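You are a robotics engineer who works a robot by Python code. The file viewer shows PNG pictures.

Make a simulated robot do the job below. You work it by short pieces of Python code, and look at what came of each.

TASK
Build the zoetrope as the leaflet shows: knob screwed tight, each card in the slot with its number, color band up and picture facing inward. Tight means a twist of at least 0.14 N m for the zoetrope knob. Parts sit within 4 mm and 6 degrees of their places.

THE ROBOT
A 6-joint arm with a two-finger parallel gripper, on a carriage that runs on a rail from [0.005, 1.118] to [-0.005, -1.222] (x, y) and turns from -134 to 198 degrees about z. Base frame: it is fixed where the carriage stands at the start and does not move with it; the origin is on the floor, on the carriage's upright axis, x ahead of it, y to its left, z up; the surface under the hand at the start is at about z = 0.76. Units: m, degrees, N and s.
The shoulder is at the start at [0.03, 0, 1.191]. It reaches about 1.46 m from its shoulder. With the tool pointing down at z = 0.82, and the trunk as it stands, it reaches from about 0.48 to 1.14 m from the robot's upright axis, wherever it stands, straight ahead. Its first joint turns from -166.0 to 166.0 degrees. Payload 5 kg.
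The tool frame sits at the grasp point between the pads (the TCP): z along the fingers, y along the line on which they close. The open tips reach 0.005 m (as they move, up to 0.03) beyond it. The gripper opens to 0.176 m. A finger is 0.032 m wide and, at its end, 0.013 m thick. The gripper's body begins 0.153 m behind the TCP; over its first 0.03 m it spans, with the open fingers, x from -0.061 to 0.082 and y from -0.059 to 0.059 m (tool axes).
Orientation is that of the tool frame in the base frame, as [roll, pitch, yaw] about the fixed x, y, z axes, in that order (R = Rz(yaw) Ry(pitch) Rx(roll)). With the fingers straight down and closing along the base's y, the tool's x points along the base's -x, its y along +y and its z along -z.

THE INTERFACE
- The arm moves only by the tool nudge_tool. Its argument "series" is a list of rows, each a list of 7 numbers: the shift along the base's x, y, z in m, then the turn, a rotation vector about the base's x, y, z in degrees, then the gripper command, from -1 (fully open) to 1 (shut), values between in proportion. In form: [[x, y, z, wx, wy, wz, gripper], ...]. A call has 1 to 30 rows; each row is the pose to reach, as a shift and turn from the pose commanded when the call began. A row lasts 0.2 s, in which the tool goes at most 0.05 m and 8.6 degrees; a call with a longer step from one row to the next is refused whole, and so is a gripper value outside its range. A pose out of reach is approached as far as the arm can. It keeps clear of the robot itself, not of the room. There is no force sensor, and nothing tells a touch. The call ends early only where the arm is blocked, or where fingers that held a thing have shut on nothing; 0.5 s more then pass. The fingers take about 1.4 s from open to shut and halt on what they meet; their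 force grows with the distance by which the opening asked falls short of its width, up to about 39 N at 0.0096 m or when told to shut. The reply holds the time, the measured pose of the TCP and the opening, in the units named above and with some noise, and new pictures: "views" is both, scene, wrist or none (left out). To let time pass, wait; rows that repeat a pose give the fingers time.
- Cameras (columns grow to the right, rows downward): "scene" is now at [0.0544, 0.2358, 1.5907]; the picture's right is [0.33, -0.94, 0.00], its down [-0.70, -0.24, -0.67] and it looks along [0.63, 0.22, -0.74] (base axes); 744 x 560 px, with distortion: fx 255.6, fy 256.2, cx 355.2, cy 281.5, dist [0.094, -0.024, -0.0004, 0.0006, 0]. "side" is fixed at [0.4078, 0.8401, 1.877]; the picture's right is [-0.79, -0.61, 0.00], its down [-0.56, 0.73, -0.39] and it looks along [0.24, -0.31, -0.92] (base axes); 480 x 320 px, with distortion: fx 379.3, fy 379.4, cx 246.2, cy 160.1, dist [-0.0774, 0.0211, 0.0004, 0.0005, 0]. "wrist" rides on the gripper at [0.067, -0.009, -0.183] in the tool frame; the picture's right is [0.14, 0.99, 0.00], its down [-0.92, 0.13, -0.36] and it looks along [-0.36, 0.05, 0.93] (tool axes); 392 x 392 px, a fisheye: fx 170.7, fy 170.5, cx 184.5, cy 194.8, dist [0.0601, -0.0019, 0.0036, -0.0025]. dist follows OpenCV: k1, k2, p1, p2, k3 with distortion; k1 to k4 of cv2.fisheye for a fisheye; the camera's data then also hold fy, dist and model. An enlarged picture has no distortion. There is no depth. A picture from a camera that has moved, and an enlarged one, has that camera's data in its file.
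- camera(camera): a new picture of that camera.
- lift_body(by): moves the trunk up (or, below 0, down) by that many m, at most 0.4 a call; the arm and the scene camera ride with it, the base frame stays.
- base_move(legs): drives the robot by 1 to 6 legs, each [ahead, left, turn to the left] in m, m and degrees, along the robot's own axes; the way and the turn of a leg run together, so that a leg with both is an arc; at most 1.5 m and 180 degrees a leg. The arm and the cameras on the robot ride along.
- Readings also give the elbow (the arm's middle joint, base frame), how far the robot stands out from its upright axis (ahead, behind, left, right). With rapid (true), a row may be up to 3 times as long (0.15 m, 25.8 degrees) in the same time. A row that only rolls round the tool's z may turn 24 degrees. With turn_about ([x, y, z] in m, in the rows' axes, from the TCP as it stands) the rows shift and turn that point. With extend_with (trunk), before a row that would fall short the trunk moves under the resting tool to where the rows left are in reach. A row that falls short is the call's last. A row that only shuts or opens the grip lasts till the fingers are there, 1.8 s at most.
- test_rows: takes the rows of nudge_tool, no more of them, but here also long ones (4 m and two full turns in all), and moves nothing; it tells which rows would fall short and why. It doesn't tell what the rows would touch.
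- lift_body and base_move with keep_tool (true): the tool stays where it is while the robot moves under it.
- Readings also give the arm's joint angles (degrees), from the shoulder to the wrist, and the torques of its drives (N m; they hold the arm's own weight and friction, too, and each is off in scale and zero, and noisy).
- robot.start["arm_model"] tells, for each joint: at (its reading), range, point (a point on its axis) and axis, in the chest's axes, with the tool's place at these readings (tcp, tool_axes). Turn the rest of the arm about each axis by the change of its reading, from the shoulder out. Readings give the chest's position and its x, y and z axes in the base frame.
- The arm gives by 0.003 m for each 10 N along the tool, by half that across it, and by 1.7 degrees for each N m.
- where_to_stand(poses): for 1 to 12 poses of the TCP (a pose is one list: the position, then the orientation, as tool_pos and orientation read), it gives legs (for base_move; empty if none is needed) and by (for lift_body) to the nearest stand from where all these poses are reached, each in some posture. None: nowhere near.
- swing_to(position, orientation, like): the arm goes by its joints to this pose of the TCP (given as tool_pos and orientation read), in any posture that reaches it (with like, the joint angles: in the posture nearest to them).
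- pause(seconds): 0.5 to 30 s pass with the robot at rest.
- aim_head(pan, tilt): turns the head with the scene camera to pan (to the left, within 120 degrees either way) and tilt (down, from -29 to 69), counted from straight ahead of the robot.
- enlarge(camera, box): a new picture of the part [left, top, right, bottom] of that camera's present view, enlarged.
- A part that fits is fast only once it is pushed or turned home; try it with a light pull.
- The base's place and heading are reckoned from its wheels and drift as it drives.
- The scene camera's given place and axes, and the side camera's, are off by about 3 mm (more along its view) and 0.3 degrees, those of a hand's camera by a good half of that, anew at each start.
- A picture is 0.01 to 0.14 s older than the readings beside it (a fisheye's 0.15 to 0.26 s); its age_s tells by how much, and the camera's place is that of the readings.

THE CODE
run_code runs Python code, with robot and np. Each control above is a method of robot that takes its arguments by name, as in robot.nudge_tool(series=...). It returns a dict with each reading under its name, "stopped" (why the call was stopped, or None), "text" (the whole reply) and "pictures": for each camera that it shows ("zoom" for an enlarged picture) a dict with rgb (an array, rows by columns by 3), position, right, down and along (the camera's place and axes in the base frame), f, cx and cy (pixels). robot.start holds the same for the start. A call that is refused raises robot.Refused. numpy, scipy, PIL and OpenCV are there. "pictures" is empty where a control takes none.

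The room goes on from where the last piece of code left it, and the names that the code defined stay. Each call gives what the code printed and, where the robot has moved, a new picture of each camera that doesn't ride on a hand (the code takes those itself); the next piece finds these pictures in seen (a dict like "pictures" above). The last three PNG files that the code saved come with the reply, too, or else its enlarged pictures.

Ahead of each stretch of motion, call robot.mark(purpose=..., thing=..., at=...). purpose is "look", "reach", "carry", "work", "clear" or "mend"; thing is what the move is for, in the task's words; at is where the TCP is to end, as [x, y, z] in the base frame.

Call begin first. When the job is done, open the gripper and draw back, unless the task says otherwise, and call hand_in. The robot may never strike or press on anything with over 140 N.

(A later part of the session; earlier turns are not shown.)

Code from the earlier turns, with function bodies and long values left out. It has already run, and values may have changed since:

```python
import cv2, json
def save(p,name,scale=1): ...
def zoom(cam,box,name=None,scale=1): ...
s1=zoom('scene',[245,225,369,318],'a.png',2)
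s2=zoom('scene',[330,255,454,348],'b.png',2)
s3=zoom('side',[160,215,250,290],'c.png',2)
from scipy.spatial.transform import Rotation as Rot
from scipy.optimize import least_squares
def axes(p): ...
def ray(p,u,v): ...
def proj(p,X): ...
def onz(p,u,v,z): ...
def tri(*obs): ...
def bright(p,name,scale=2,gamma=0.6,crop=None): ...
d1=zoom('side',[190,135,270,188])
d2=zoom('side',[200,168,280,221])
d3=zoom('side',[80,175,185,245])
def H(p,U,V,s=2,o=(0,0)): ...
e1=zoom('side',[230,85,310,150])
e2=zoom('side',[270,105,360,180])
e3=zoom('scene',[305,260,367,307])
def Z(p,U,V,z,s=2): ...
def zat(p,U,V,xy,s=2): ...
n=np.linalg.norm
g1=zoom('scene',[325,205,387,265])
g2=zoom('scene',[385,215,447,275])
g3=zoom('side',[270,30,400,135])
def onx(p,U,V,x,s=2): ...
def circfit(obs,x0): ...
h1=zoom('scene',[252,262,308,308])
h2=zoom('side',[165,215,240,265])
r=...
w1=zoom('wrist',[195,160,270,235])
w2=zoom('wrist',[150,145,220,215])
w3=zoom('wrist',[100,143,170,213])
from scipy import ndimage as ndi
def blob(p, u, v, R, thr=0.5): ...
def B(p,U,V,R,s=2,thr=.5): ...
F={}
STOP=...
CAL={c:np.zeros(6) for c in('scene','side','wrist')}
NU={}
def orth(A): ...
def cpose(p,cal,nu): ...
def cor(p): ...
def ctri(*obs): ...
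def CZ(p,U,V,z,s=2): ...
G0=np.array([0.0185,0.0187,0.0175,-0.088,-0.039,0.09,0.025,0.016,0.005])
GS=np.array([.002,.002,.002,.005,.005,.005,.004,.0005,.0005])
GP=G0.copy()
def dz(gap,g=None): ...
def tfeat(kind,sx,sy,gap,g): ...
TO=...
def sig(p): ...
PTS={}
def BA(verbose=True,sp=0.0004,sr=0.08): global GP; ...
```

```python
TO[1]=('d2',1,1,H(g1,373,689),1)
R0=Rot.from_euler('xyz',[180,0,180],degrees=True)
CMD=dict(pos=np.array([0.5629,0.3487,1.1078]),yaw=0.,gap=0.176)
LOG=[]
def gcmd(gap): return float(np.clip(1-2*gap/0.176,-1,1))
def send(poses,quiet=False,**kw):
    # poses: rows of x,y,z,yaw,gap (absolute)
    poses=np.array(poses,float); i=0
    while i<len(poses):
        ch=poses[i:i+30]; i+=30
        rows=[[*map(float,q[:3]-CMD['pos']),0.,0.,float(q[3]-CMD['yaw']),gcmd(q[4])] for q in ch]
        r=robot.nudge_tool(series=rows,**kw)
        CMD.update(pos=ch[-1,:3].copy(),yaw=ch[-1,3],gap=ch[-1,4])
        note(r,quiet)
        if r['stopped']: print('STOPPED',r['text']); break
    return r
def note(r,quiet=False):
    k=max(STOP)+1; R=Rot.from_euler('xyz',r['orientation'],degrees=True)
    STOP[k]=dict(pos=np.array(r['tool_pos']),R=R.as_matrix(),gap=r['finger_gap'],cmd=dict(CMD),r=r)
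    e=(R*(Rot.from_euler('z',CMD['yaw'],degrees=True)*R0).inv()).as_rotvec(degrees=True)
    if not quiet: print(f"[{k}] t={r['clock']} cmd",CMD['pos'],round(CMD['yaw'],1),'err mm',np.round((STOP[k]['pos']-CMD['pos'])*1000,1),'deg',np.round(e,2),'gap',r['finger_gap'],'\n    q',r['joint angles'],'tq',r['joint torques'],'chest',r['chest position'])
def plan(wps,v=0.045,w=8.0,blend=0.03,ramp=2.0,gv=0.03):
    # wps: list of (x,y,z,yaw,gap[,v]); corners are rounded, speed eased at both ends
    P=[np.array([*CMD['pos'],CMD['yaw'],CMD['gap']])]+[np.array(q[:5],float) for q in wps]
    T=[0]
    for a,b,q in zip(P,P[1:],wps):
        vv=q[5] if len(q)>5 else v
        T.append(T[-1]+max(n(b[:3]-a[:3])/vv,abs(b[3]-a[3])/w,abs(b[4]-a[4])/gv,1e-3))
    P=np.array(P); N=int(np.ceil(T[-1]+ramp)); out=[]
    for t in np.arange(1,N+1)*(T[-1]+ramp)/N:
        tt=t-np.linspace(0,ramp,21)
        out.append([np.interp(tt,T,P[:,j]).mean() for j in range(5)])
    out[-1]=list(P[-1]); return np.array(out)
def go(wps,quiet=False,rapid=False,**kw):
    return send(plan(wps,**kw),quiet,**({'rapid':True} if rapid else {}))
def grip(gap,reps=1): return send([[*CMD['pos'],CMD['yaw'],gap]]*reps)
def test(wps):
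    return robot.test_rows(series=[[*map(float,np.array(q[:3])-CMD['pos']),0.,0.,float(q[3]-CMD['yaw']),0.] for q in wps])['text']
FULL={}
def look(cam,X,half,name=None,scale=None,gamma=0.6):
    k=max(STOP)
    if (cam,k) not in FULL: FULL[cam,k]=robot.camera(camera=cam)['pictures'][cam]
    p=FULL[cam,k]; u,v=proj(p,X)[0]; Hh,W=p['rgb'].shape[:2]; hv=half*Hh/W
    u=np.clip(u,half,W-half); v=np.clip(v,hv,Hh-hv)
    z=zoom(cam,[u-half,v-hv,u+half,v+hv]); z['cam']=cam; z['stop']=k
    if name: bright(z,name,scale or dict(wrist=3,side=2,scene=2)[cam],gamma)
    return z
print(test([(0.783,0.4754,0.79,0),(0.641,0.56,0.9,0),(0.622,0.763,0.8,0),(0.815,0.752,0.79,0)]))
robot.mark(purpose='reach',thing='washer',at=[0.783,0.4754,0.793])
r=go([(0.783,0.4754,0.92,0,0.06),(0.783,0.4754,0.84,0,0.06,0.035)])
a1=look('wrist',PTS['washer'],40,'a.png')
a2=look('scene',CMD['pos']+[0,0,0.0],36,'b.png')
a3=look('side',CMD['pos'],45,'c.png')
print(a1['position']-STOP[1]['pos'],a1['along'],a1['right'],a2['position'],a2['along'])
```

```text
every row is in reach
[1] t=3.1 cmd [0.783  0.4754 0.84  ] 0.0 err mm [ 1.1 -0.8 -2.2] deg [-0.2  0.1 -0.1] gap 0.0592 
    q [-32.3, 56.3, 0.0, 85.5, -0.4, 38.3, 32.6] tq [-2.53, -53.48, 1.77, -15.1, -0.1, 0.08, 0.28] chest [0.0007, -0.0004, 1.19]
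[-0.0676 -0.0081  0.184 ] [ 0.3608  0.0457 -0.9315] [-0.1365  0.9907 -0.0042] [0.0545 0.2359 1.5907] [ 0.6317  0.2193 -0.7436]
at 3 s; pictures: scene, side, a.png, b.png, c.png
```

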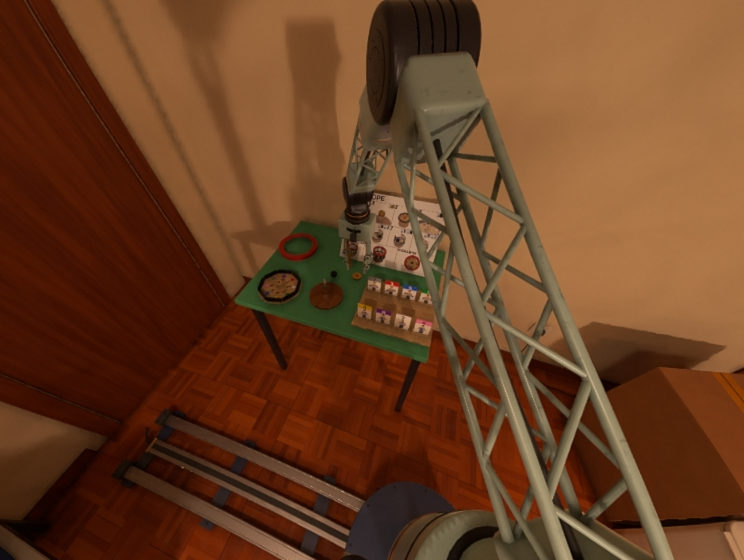

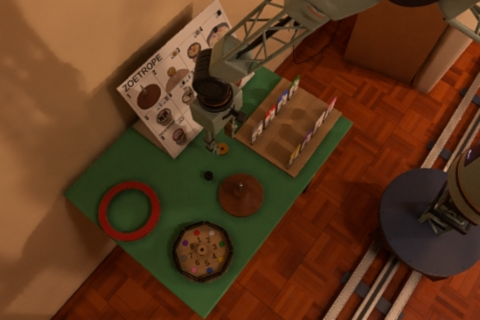

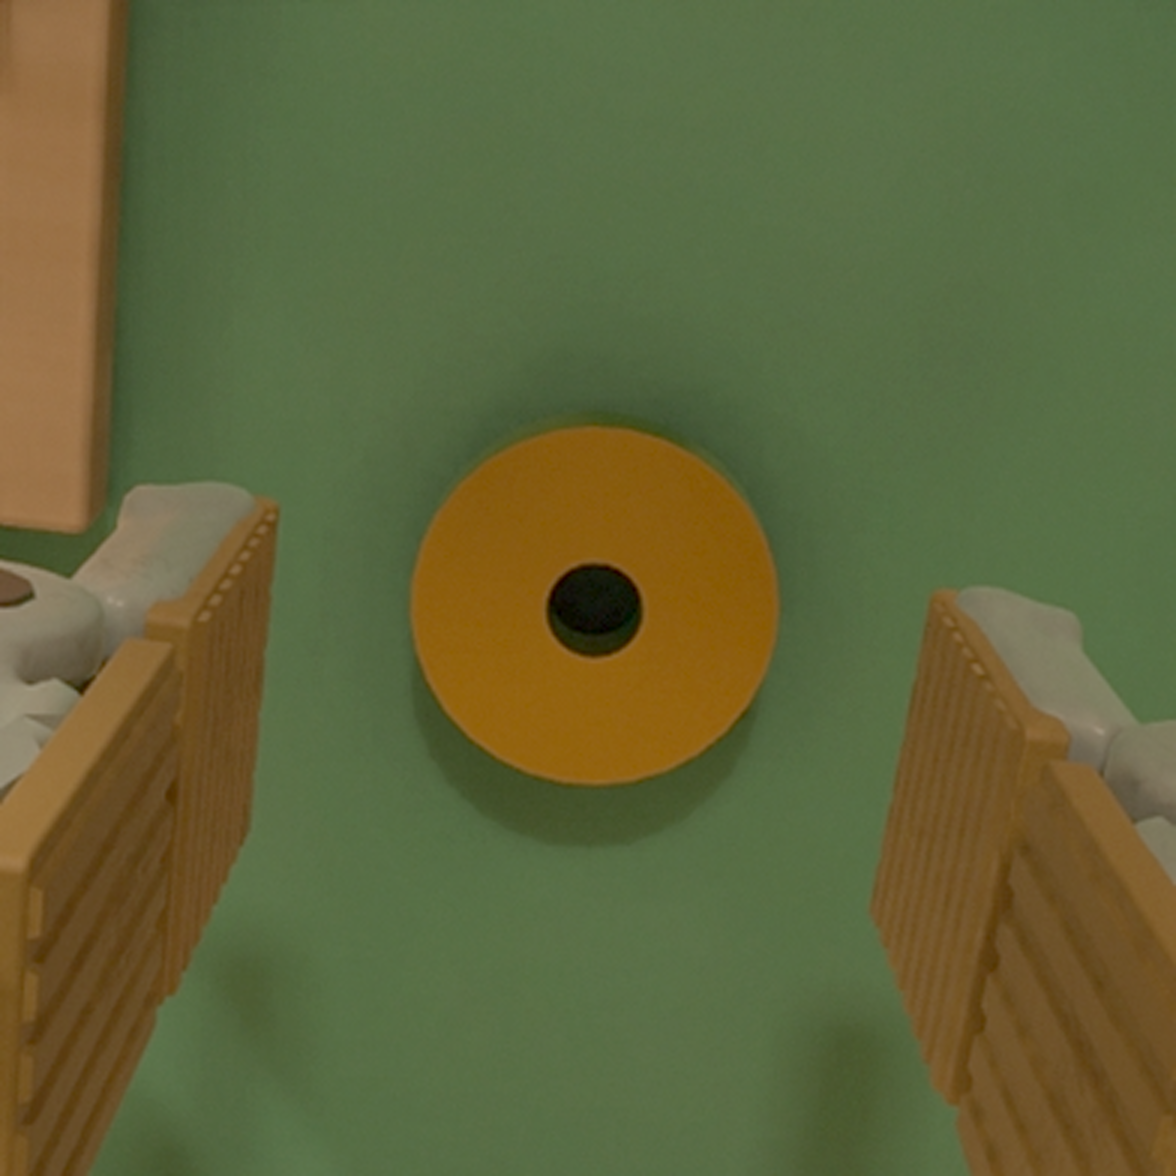

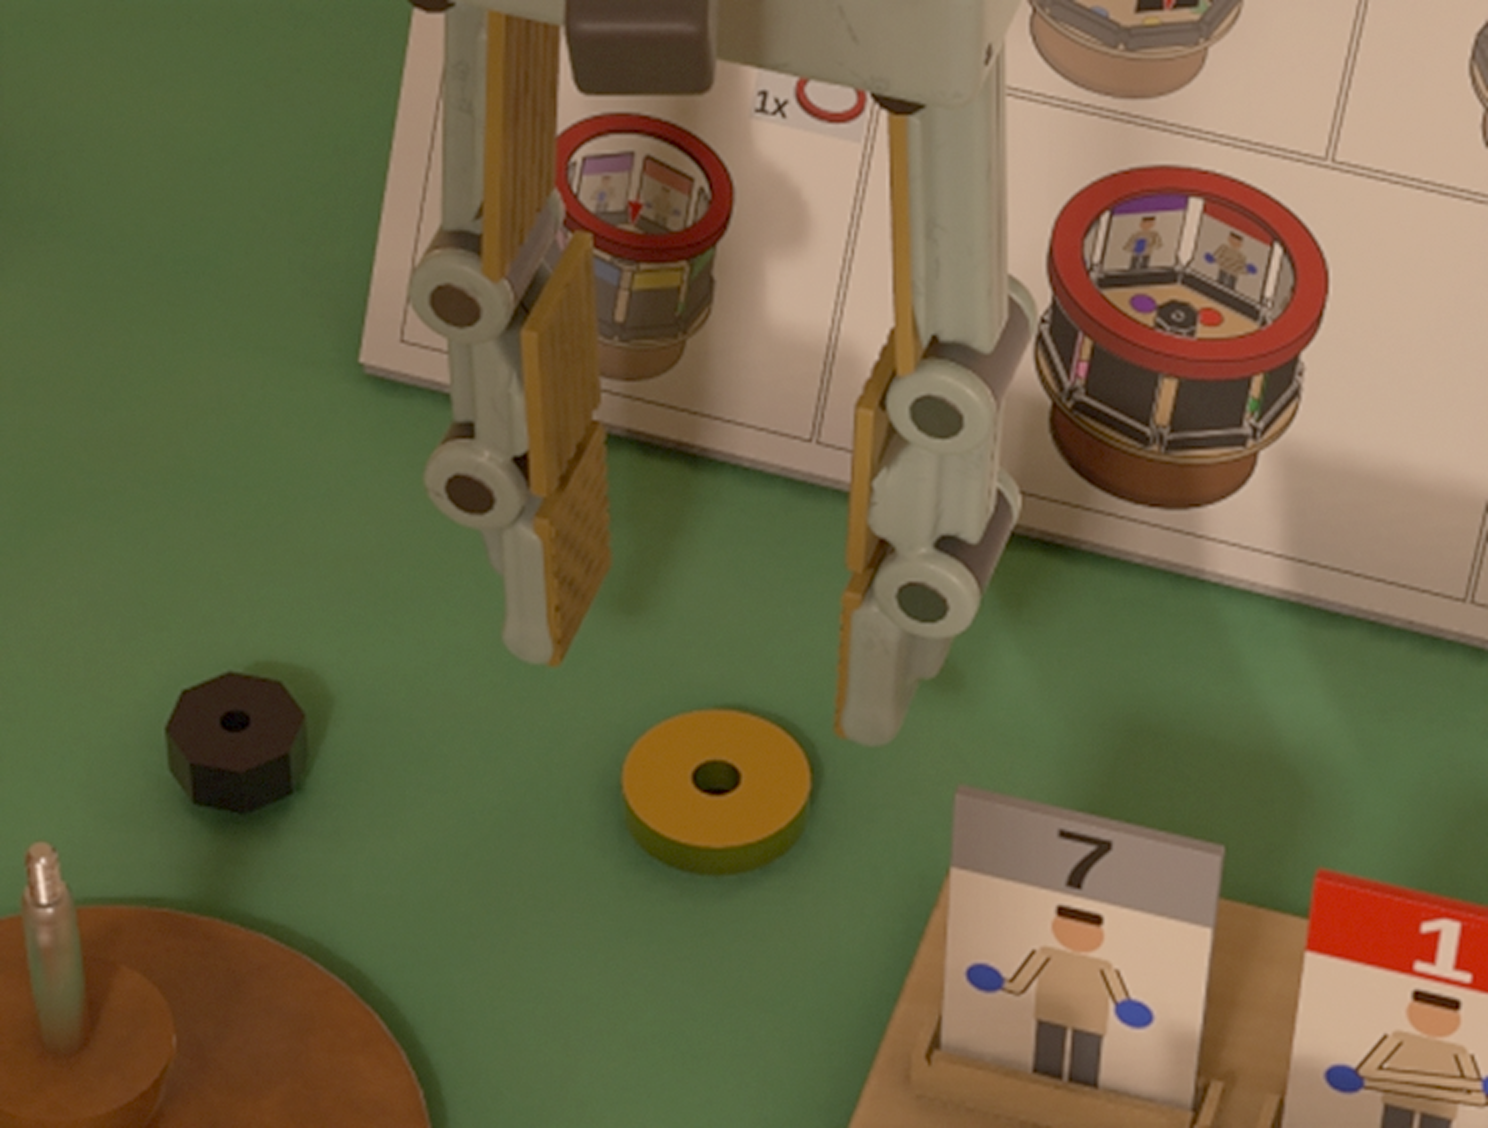

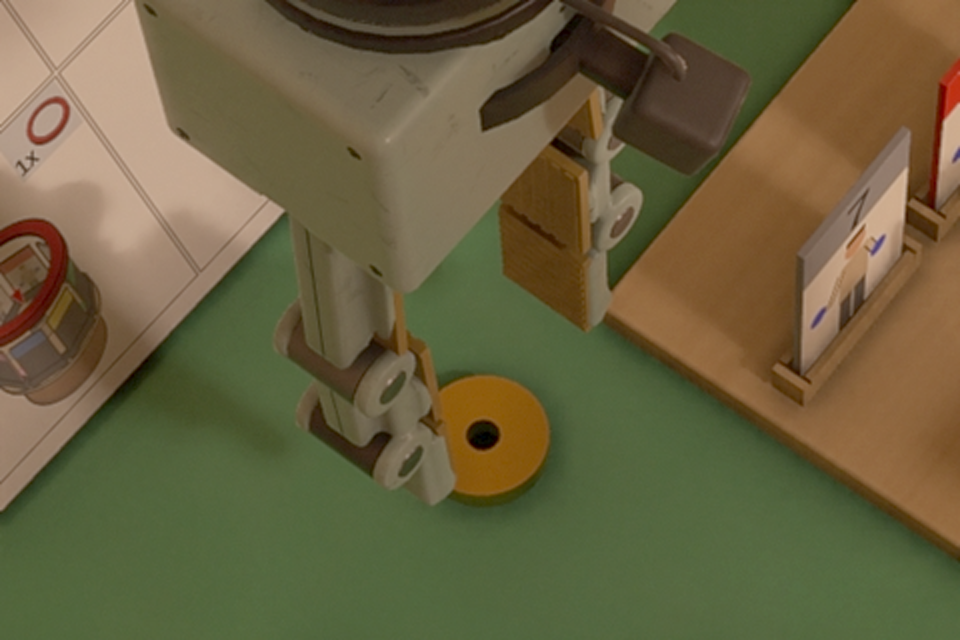

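```python
a4=look('wrist',PTS['knob'],33,'a.png',2)
a5=look('wrist',PTS['pin']-[0,0,.02],33,'b.png',2)
a6=look('wrist',PTS['hub'],33,'c.png',2)
```

```text
at 3 s; pictures: a.png, b.png, c.png
```

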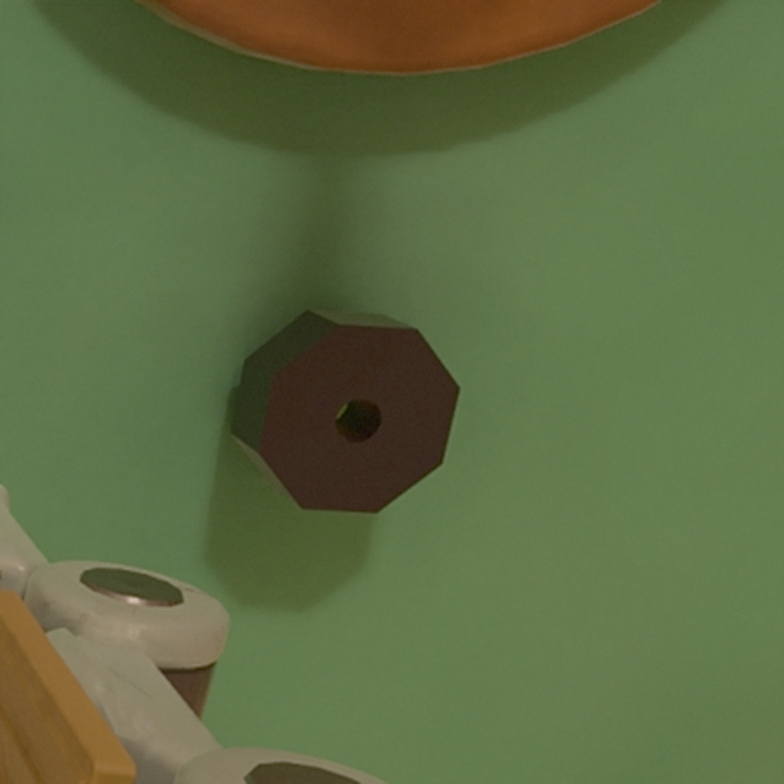

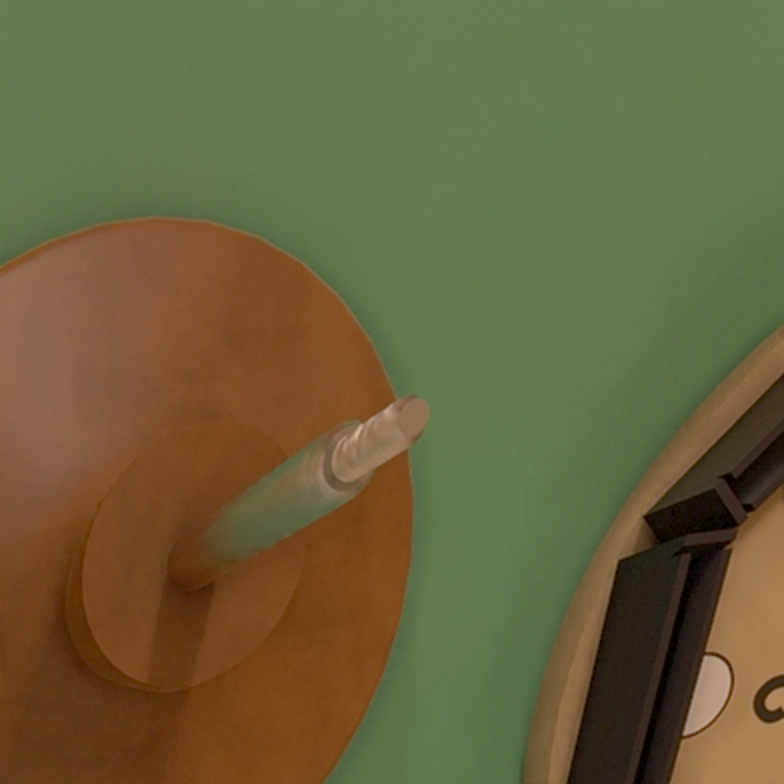

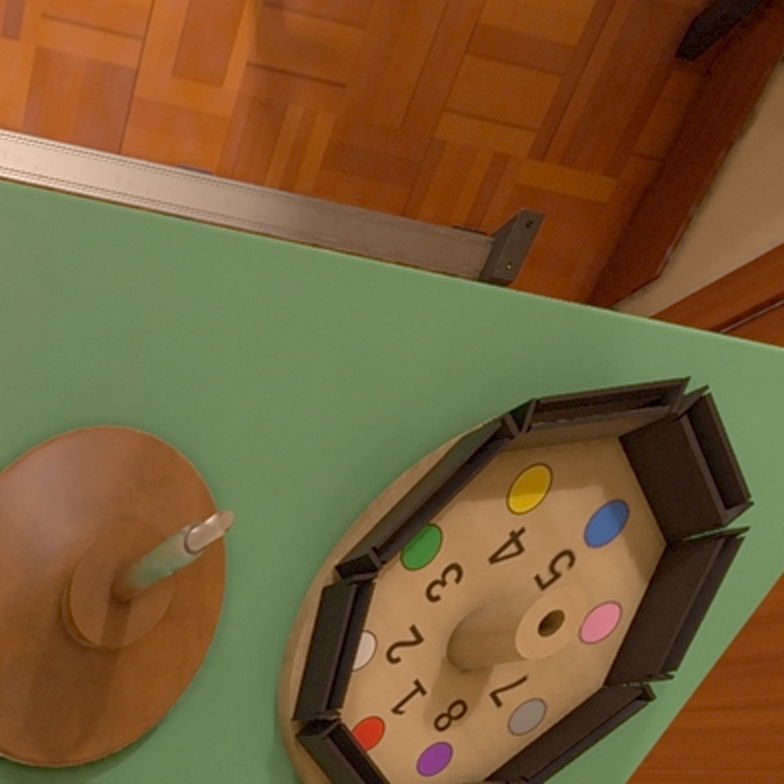

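```python
FULL['wrist',0]=w1
def wristfull(k=None):
    k=max(STOP) if k is None else k
    if ('wrist',k) not in FULL: FULL['wrist',k]=robot.camera(camera='wrist')['pictures']['wrist']
    return FULL['wrist',k]
def handeye(verbose=False):
    global HE_t,HE_R
    ks=[k for c,k in FULL if c=='wrist']; ts=[];Rs=[]
    for k in ks:
        s=STOP[k]; s.setdefault('rpos',s['pos'].copy()); s.setdefault('rR',s['R'].copy())
        Rs.append(s['rR'].T@orth(axes(FULL['wrist',k])).T)
    HE_R=Rot.from_matrix(Rs).mean().as_matrix()
    for k in ks:
        s=STOP[k]; p=FULL['wrist',k]; s['R']=orth(axes(p)).T@HE_R.T
        ts.append(s['R'].T@(p['position']-s['rpos']))
    HE_t=np.mean(ts,0)
    for k in ks:
        s=STOP[k]; s['pos']=FULL['wrist',k]['position']-s['R']@HE_t
    if verbose: print(np.array(ts),[Rot.from_matrix(R@HE_R.T).as_rotvec(degrees=True) for R in Rs])
handeye(True)
F['washer']+= [B(a1,595,610,80,3)]
F['knob']+=[H(a4,358.5,420)]
F['pin']+=[H(a5,415,417)]
F['hub']+=[H(a6,552,623)]
F['blue']+=[H(a6,606,523)];F['pink']+=[H(a6,601,622)];F['grey']+=[H(a6,527,717)];F['purple']+=[H(a6,434,759)]
TO+=[('d1',1,1,H(a2,454,305),1),('d2',1,1,H(a2,469,493),1),('d1',1,-1,H(a2,936,415),1),('d2',1,-1,H(a2,922,602),1),
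     ('d1',1,1,H(a3,394,388),2),('d2',1,1,H(a3,411,462),2),('d2',1,-1,H(a3,623,222),2),
     ('tip',1,1,H(a2,559,665),4),('tip',-1,1,H(a2,611,566),4),('tip',1,-1,H(a2,834,736),4),
     ('tip',1,-1,H(a3,586,332),3),('tip',-1,-1,H(a3,502,274),3),
     ('tip',1,1,H(a1,932,590,3),3),('tip',-1,1,H(a1,869,915,3),3),('tip',1,-1,H(a1,279,500,3),3),('tip',-1,-1,H(a1,251,828,3),3)]
BA()
print('washer bottom',zat(cor(e3),1243,487,CZ(e3,1243,456,PTS['washer'][2])))
print('knob bottom',zat(cor(e3),695,415,CZ(e3,692,368,PTS['knob'][2])))
print('washer',n(CZ(a1,411,606,PTS['washer'][2],3)-CZ(a1,779,606,PTS['washer'][2],3)),n(CZ(a1,547,610,PTS['washer'][2],3)-CZ(a1,643,610,PTS['washer'][2],3)))
print([ (g,round(GP[8]+dz(g),4)) for g in (0.06,0.04,0.028,0.003)],STOP[1]['pos'])
```

```text
[[ 0.0676 -0.0089 -0.1839]
 [ 0.0681 -0.0103 -0.1832]] [array([-0.0166, -0.0783,  0.0534]), array([ 0.0166,  0.0783, -0.0534])]
cost 21.43683893502653 112
scene [ 3.8833  2.7689 -2.787 ] [ 0.1292 -0.0804 -0.033 ]
side [ 2.5951 -0.3754 -0.6869] [-0.1043  0.0559  0.0367]
wrist [-0.1487  0.5256  3.6959] [ 0.1151 -0.0256 -0.0912]
stop 0 [0.3388 0.292  0.103 ] [-0.0017 -0.0279 -0.0512]
stop 1 [-0.2767 -0.1806 -0.0871] [ 0.0096 -0.0062  0.0182]
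G [ 0.0172  0.0193  0.0181 -0.0894 -0.0397  0.0903  0.0255  0.016   0.005 ]
washer [0.7855 0.4762 0.7663] [0.5709 0.4373 1.2169]
knob [0.7597 0.5758 0.7751] [0.5531 0.5086 1.0586]
pin [0.6424 0.5611 0.8605] [0.4663 0.4469 0.827 ]
hub [0.6232 0.7651 0.789 ] [0.6834 0.755  1.0597]
red [0.6728 0.735  0.7639] [0.7207 0.7169 1.2369]
white [0.6369 0.7085 0.7642] [0.6841 0.6848 1.2007]
blue [0.5736 0.795  0.7638] [0.7376 0.8431 1.1459]
pink [0.6093 0.8215 0.764 ] [0.7609 0.8779 1.1598]
purple [0.6797 0.779  0.7637] [0.7295 0.7818 1.1315]
big ('g5a', 'side', 0, array([ 0.0813, -3.2276]))
washer bottom [0.7663 0.4697 0.7579]
knob bottom [0.7463 0.5691 0.7625]
washer 0.039997934108929434 0.010440825561982408
[(0.06, np.float64(0.03)), (0.04, np.float64(0.0299)), (0.028, np.float64(0.0294)), (0.003, np.float64(0.0269))] [0.7843 0.4753 0.8382]
at 3 s; pictures: none, as the robot has not moved
```

```python
def actual():
    k=max(STOP); wristfull(); handeye(); return STOP[k]['pos']+NU.get(k,np.zeros(6))[:3]
t=CMD['pos']+np.array([0.7855,0.4762,0.7898])-actual()
r=go([(*t,0,0.056,0.025)])
print(actual())
r=grip(0.034)
print(actual())
b1=look('wrist',PTS['washer'],40,'a.png',2)
b2=look('scene',PTS['washer'],31,'b.png',1.5)
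```

```text
[2] t=4.4 cmd [0.7845 0.4765 0.7917] 0.0 err mm [-0.2 -0.1 -0.7] deg [-0.2  0.1 -0.1] gap 0.0561 
    q [-32.3, 59.6, 0.0, 84.8, -0.4, 35.8, 32.7] tq [-2.42, -53.66, 1.63, -14.43, -0.05, 0.11, 0.35] chest [0.0005, -0.0005, 1.19]
[0.785  0.4768 0.7913]
[3] t=5.1 cmd [0.7845 0.4765 0.7917] 0.0 err mm [-0.1  0.  -0.6] deg [-0.2  0.1 -0.1] gap 0.0397 
    q [-32.3, 59.6, 0.0, 84.8, -0.4, 35.8, 32.7] tq [-2.75, -53.49, 1.62, -13.99, -0.08, 0.09, 0.37] chest [0.0006, -0.0004, 1.19]
[0.7849 0.4768 0.7913]
at 5 s; pictures: scene, side, a.png, b.png
```

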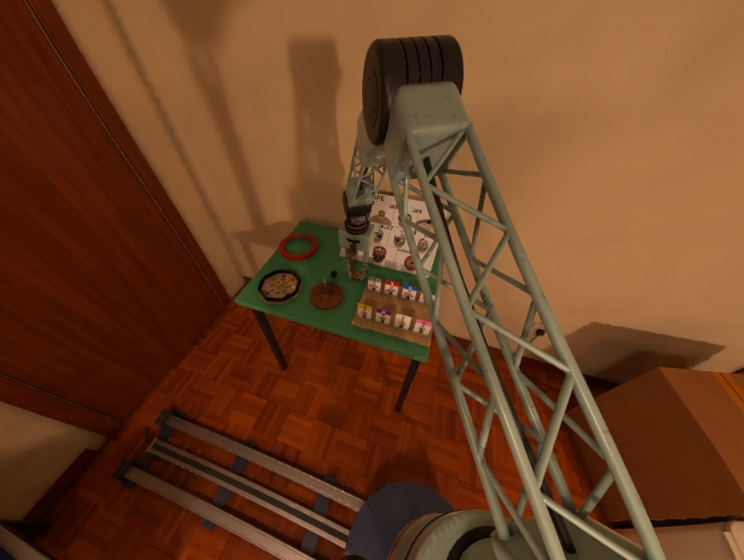

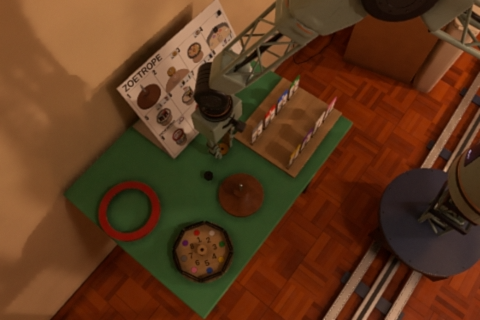

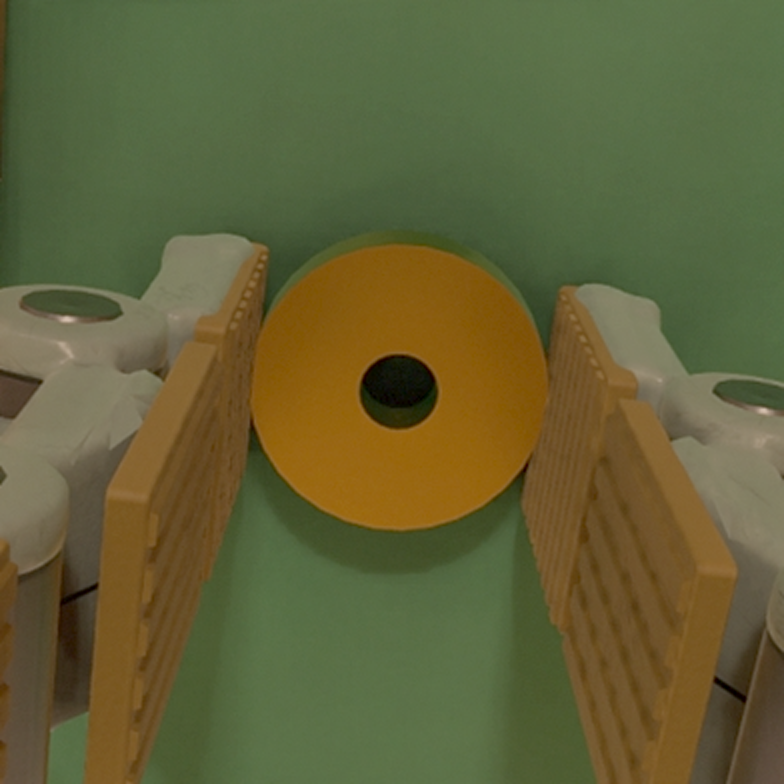

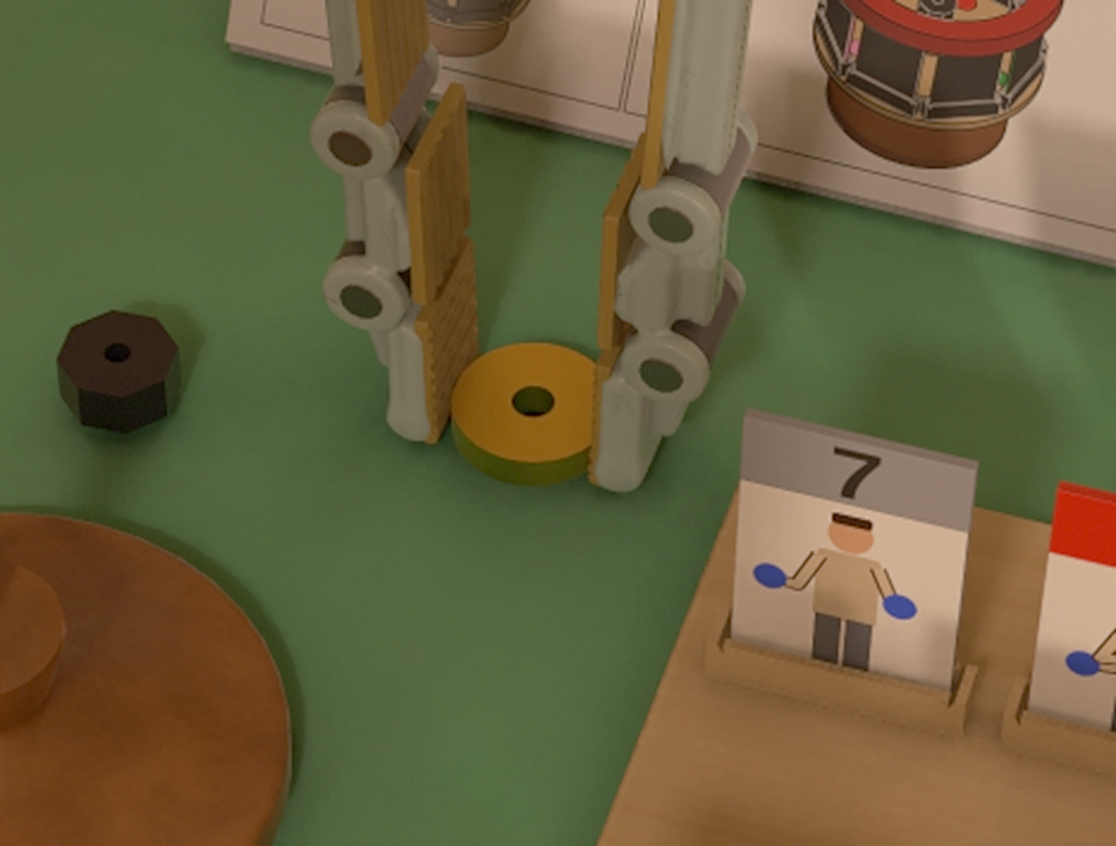

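```python
X,e=ctri(B(b1,399,391,60),B(b2,533,401,40,1.5)); s=STOP[3]; held=s['R'].T@(X-s['pos']); print(X,e,held)
robot.mark(purpose='carry',thing='washer',at=[0.642,0.561,0.842])
p0=CMD['pos'].copy()
r=go([(p0[0],p0[1]+0.003,0.84,0,0.034,0.035),(0.70,0.535,0.92,0,0.034),(0.6415,0.561,0.92,0,0.034,0.03),(0.6415,0.561,0.90,0,0.034,0.012)])
print(actual())
b3=look('wrist',PTS['pin'],33,'a.png',3)
b4=look('scene',PTS['pin'],25,'b.png',2)
b5=look('side',PTS['pin'],35,'c.png',2)
```

```text
[0.7858 0.477  0.766 ] [0.05, 0.05] [-0.001   0.0002  0.0253]
[4] t=7.7 cmd [0.6415 0.561  0.9   ] 0.0 err mm [0.3 1.2 0.3] deg [-0.2  0.1  0. ] gap 0.0397 
    q [-42.6, 48.6, 0.0, 95.2, -0.1, 36.3, 42.7] tq [-2.53, -49.85, 1.55, -14.39, 0.01, 0.08, 0.26] chest [0.0007, -0.0003, 1.19]
[0.6404 0.5611 0.8994]
at 8 s; pictures: scene, side, a.png, b.png, c.png
```

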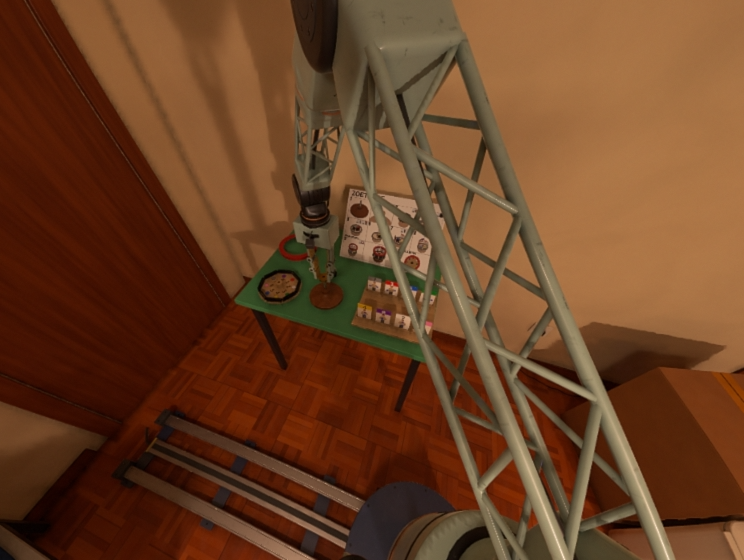

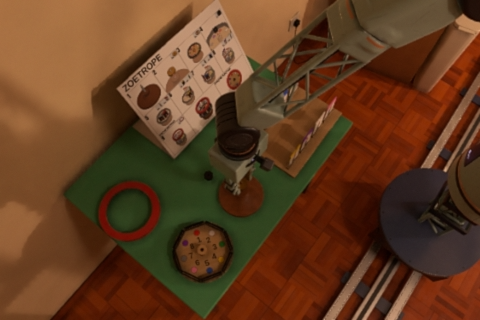

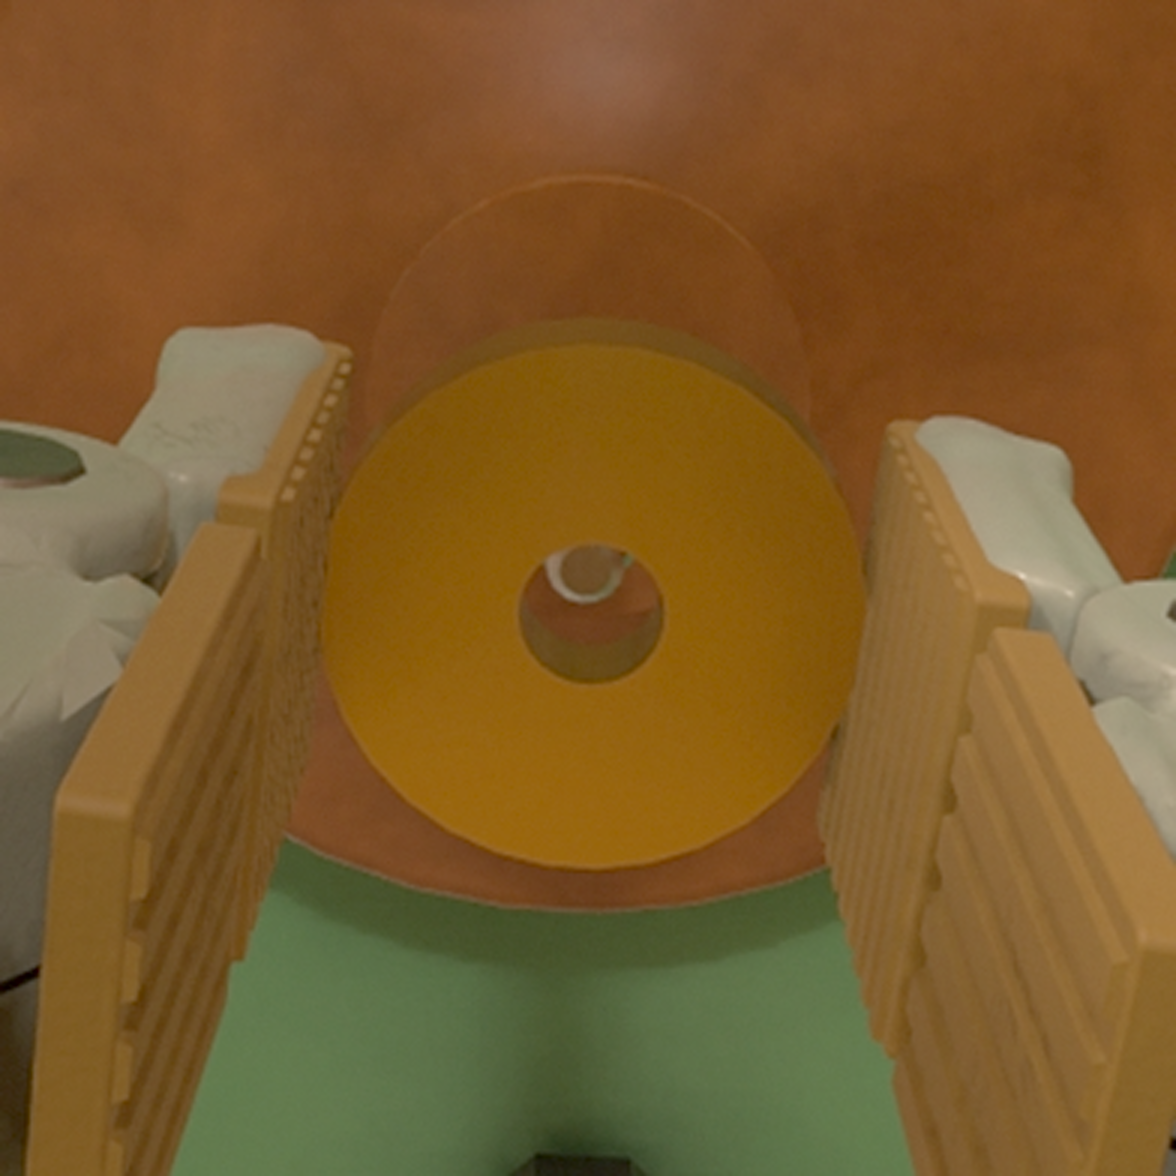

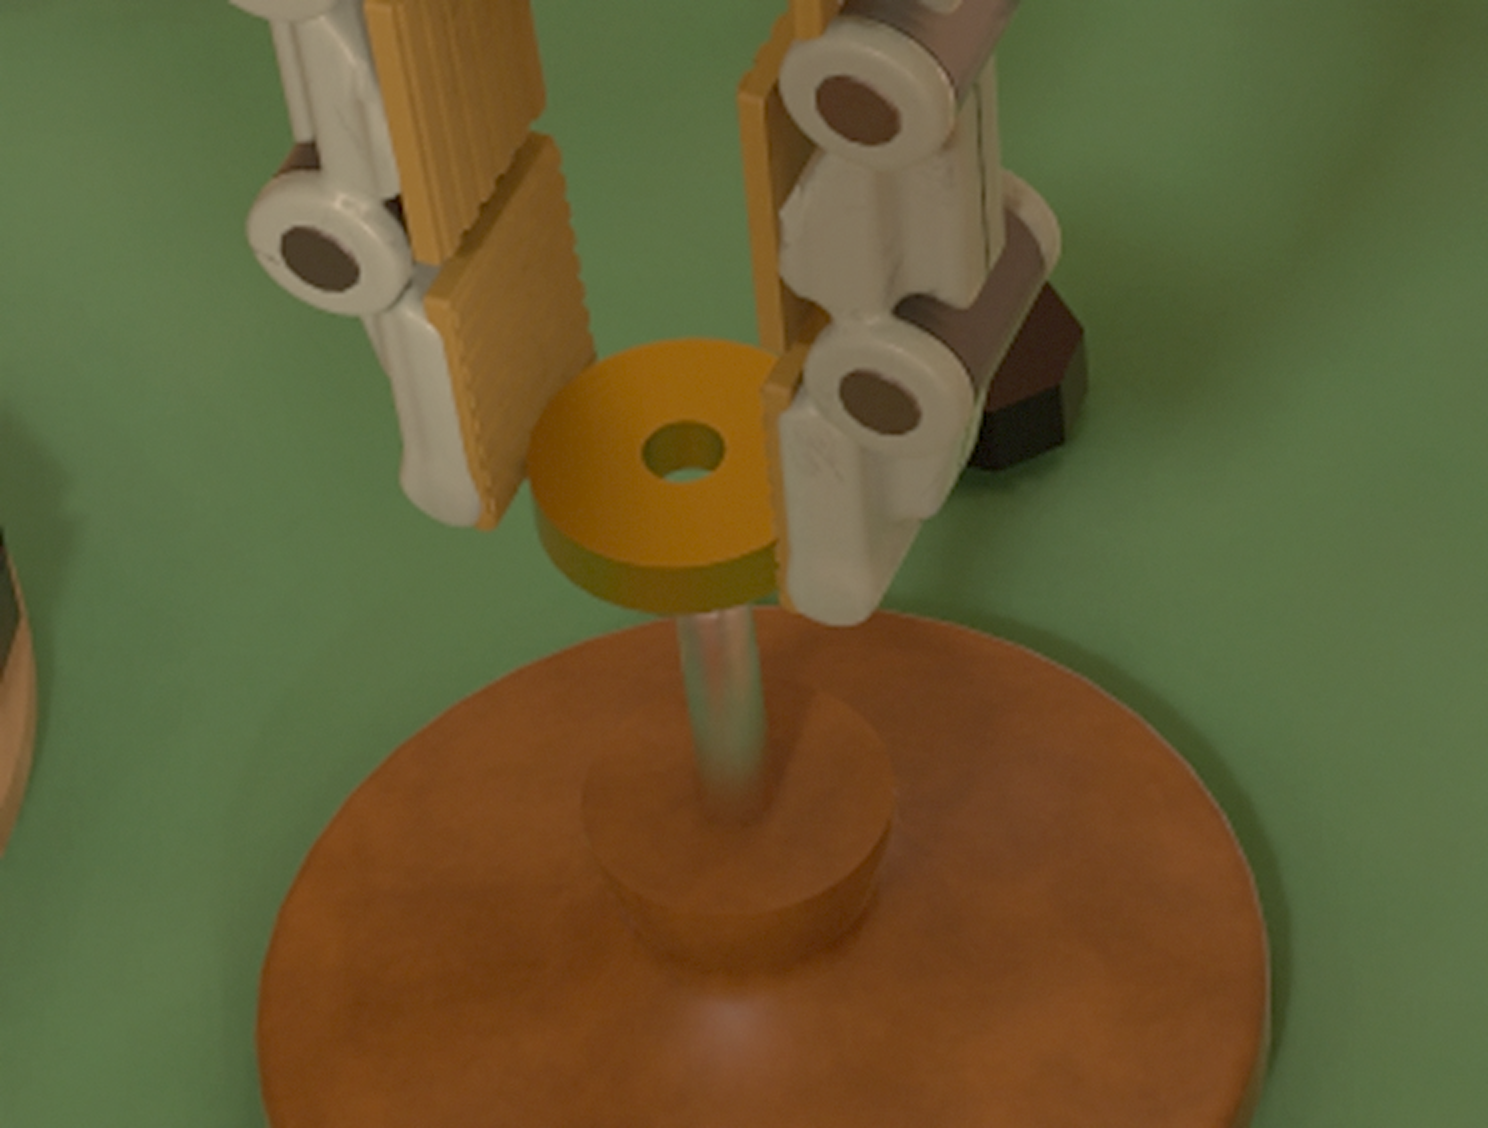

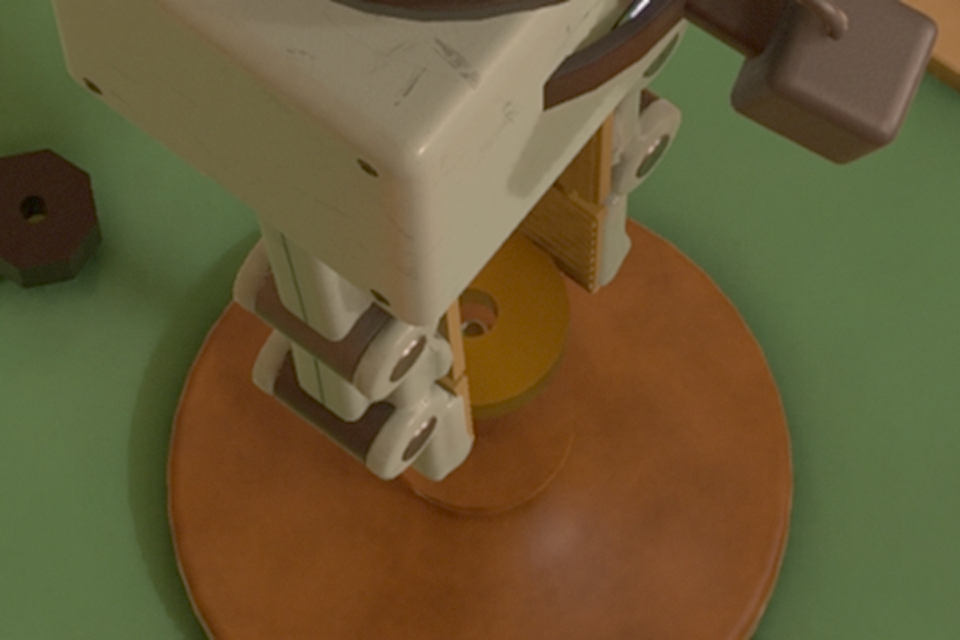

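```python
F['pin']+=[H(b3,586,571,3)]
F['wh4']=[H(b3,591.5,613,3),H(b4,683.5,452)]
TO+=[('d2',1,1,H(b4,320,259),1),('d1',1,-1,H(b4,858,110),1),('d2',1,-1,H(b4,880,402),1),
     ('d1',1,1,H(b5,408,360),2),('d2',1,1,H(b5,419,439),2),('d2',1,-1,H(b5,653,158),2),
     ('tip',1,1,H(b3,888,420,3),3),('tip',1,-1,H(b3,354,344,3),3),('tip',-1,1,H(b3,816,825,3),3)]
handeye(True)
BA()
print('offset',(PTS['pin']-PTS['wh4'])*1000)
print('wrist only',CZ(b3,586,571,PTS['pin'][2],3)-CZ(b3,591.5,613,PTS['wh4'][2],3))
c=cor(e3);print('shoulder',zat(c,467,515,PTS['pin']),'foot',zat(c,487,676,PTS['pin']), ctri(H(e3,488,676),H(a5,193,560)))
print('shaft d',n(CZ(b4,681,640,.838)-CZ(b4,757,632,.838)))
```

```text
[[ 0.0675 -0.0089 -0.184 ]
 [ 0.0679 -0.0104 -0.1832]
 [ 0.0667 -0.009  -0.1841]
 [ 0.0667 -0.009  -0.184 ]
 [ 0.069  -0.0106 -0.1826]] [array([ 0.014 , -0.1262,  0.0278]), array([ 0.0472,  0.0303, -0.0789]), array([-0.0172,  0.0014, -0.0091]), array([-0.0213, -0.0136, -0.0063]), array([-0.0226,  0.1081,  0.0665])]
cost 30.593121554738303 133
scene [ 4.5554  2.9963 -1.8644] [ 0.1236 -0.0479  0.0339]
side [ 3.4515 -0.665   0.0299] [-0.0971  0.0687  0.0745]
wrist [-0.1224  0.4889  3.4801] [ 0.0967 -0.0057 -0.0599]
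stop 0 [ 0.2711  0.1656 -0.0574] [ 0.0197 -0.0444 -0.0251]
stop 1 [-0.6528 -0.2709 -0.239 ] [ 0.006  -0.0157  0.0177]
stop 4 [0.3262 0.2176 0.333 ] [-0.0824  0.0215 -0.0125]
G [ 0.0172  0.0191  0.0178 -0.0895 -0.0398  0.0882  0.0268  0.016   0.0049]
washer [0.7849 0.476  0.7669] [0.5665 0.3832 1.1434]
knob [0.7591 0.5754 0.7755] [0.5203 0.4165 1.0058]
pin [0.6419 0.5608 0.8608] [0.3885 0.3285 0.7994]
hub [0.6226 0.7644 0.7891] [0.5823 0.6146 1.0216]
red [0.6722 0.7344 0.7641] [0.6404 0.5847 1.1998]
white [0.6363 0.7079 0.7644] [0.6022 0.5543 1.1638]
blue [0.5731 0.7942 0.7639] [0.6246 0.6972 1.1015]
pink [0.6087 0.8207 0.7641] [0.6503 0.731  1.1158]
purple [0.679  0.7783 0.7639] [0.6354 0.6428 1.0907]
wh4 [0.6403 0.5611 0.8766] [0.4764 0.3391 1.0793]
big ('g5a', 'side', 0, array([ 0.1153, -3.2877]))
offset [  1.6735  -0.3325 -15.8354]
wrist only [ 0.0017 -0.0002 -0.0158]
shoulder [0.642  0.5606 0.8477] foot [0.6419 0.5608 0.8075] (array([0.6423, 0.5607, 0.8071]), [0.11, 0.11])
shaft d 0.00997900823085077
at 8 s; pictures: none, as the robot has not moved
```

```python
print([p['age_s'] for p in (a1,a2,a4,b1,b2,b3,b4,b5)])
def dirc(o): p,u,v=o; return np.array([(u-p['cx'])/p['f'],(v-p['cy'])/p['f']])
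print(dirc(B(b1,399,391,60)),dirc(H(b3,591.5,613,3)))
b3b=look('wrist',PTS['pin'],33,'a.png',3)
b4b=look('scene',PTS['pin'],25,'b.png',2)
for p in (FULL['wrist',4],b3,b3b,FULL['wrist',1],a1,a4,a5): print(p['position'],p['along'],p['right'],p['cx'],p['cy'],p['f'],p['age_s'])
for p in (b4,b4b): print(p['position'],p['along'],p['right'],p['cx'],p['cy'],p['f'],p['age_s'])
print(ctri(H(b4,683.5,452),H(b5,474,312)))
```

```text
[0.184, 0.038, 0.184, 0.197, 0.051, 0.184, 0.038, 0.038]
[ 0.0007 -0.0599] [ 0.001 -0.06 ]
[0.5735 0.5522 1.0832] [ 0.357   0.0467 -0.933 ] [-0.1375  0.9905 -0.003 ] 184.5 194.8 170.7 0.184
[0.5735 0.5522 1.0832] [ 0.357   0.0467 -0.933 ] [-0.1375  0.9905 -0.003 ] 195.8 263.1 984.7 0.184
[0.5735 0.5522 1.0832] [ 0.357   0.0467 -0.933 ] [-0.1375  0.9905 -0.003 ] 197.2 265.1 984.7 0.184
[0.7165 0.4665 1.0218] [ 0.3608  0.0457 -0.9315] [-0.1365  0.9907 -0.0042] 184.5 194.8 170.7 0.184
[0.7165 0.4665 1.0218] [ 0.3608  0.0457 -0.9315] [-0.1365  0.9907 -0.0042] 193.4 291.0 795.8 0.184
[0.7165 0.4665 1.0218] [ 0.3608  0.0457 -0.9315] [-0.1365  0.9907 -0.0042] -170.5 333.4 833.2 0.184
[0.7165 0.4665 1.0218] [ 0.3608  0.0457 -0.9315] [-0.1365  0.9907 -0.0042] -177.0 632.2 455.2 0.184
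[0.0546 0.236  1.5907] [ 0.6316  0.2192 -0.7436] [ 0.3279 -0.9447  0.    ] 814.1 298.1 3820.8 0.038
[0.0546 0.236  1.5907] [ 0.6316  0.2192 -0.7436] [ 0.3279 -0.9447  0.    ] 814.1 296.9 3820.8 0.038
(array([0.6407, 0.5614, 0.8761]), [0.01, 0.01])
at 8 s; pictures: a.png, b.png
```

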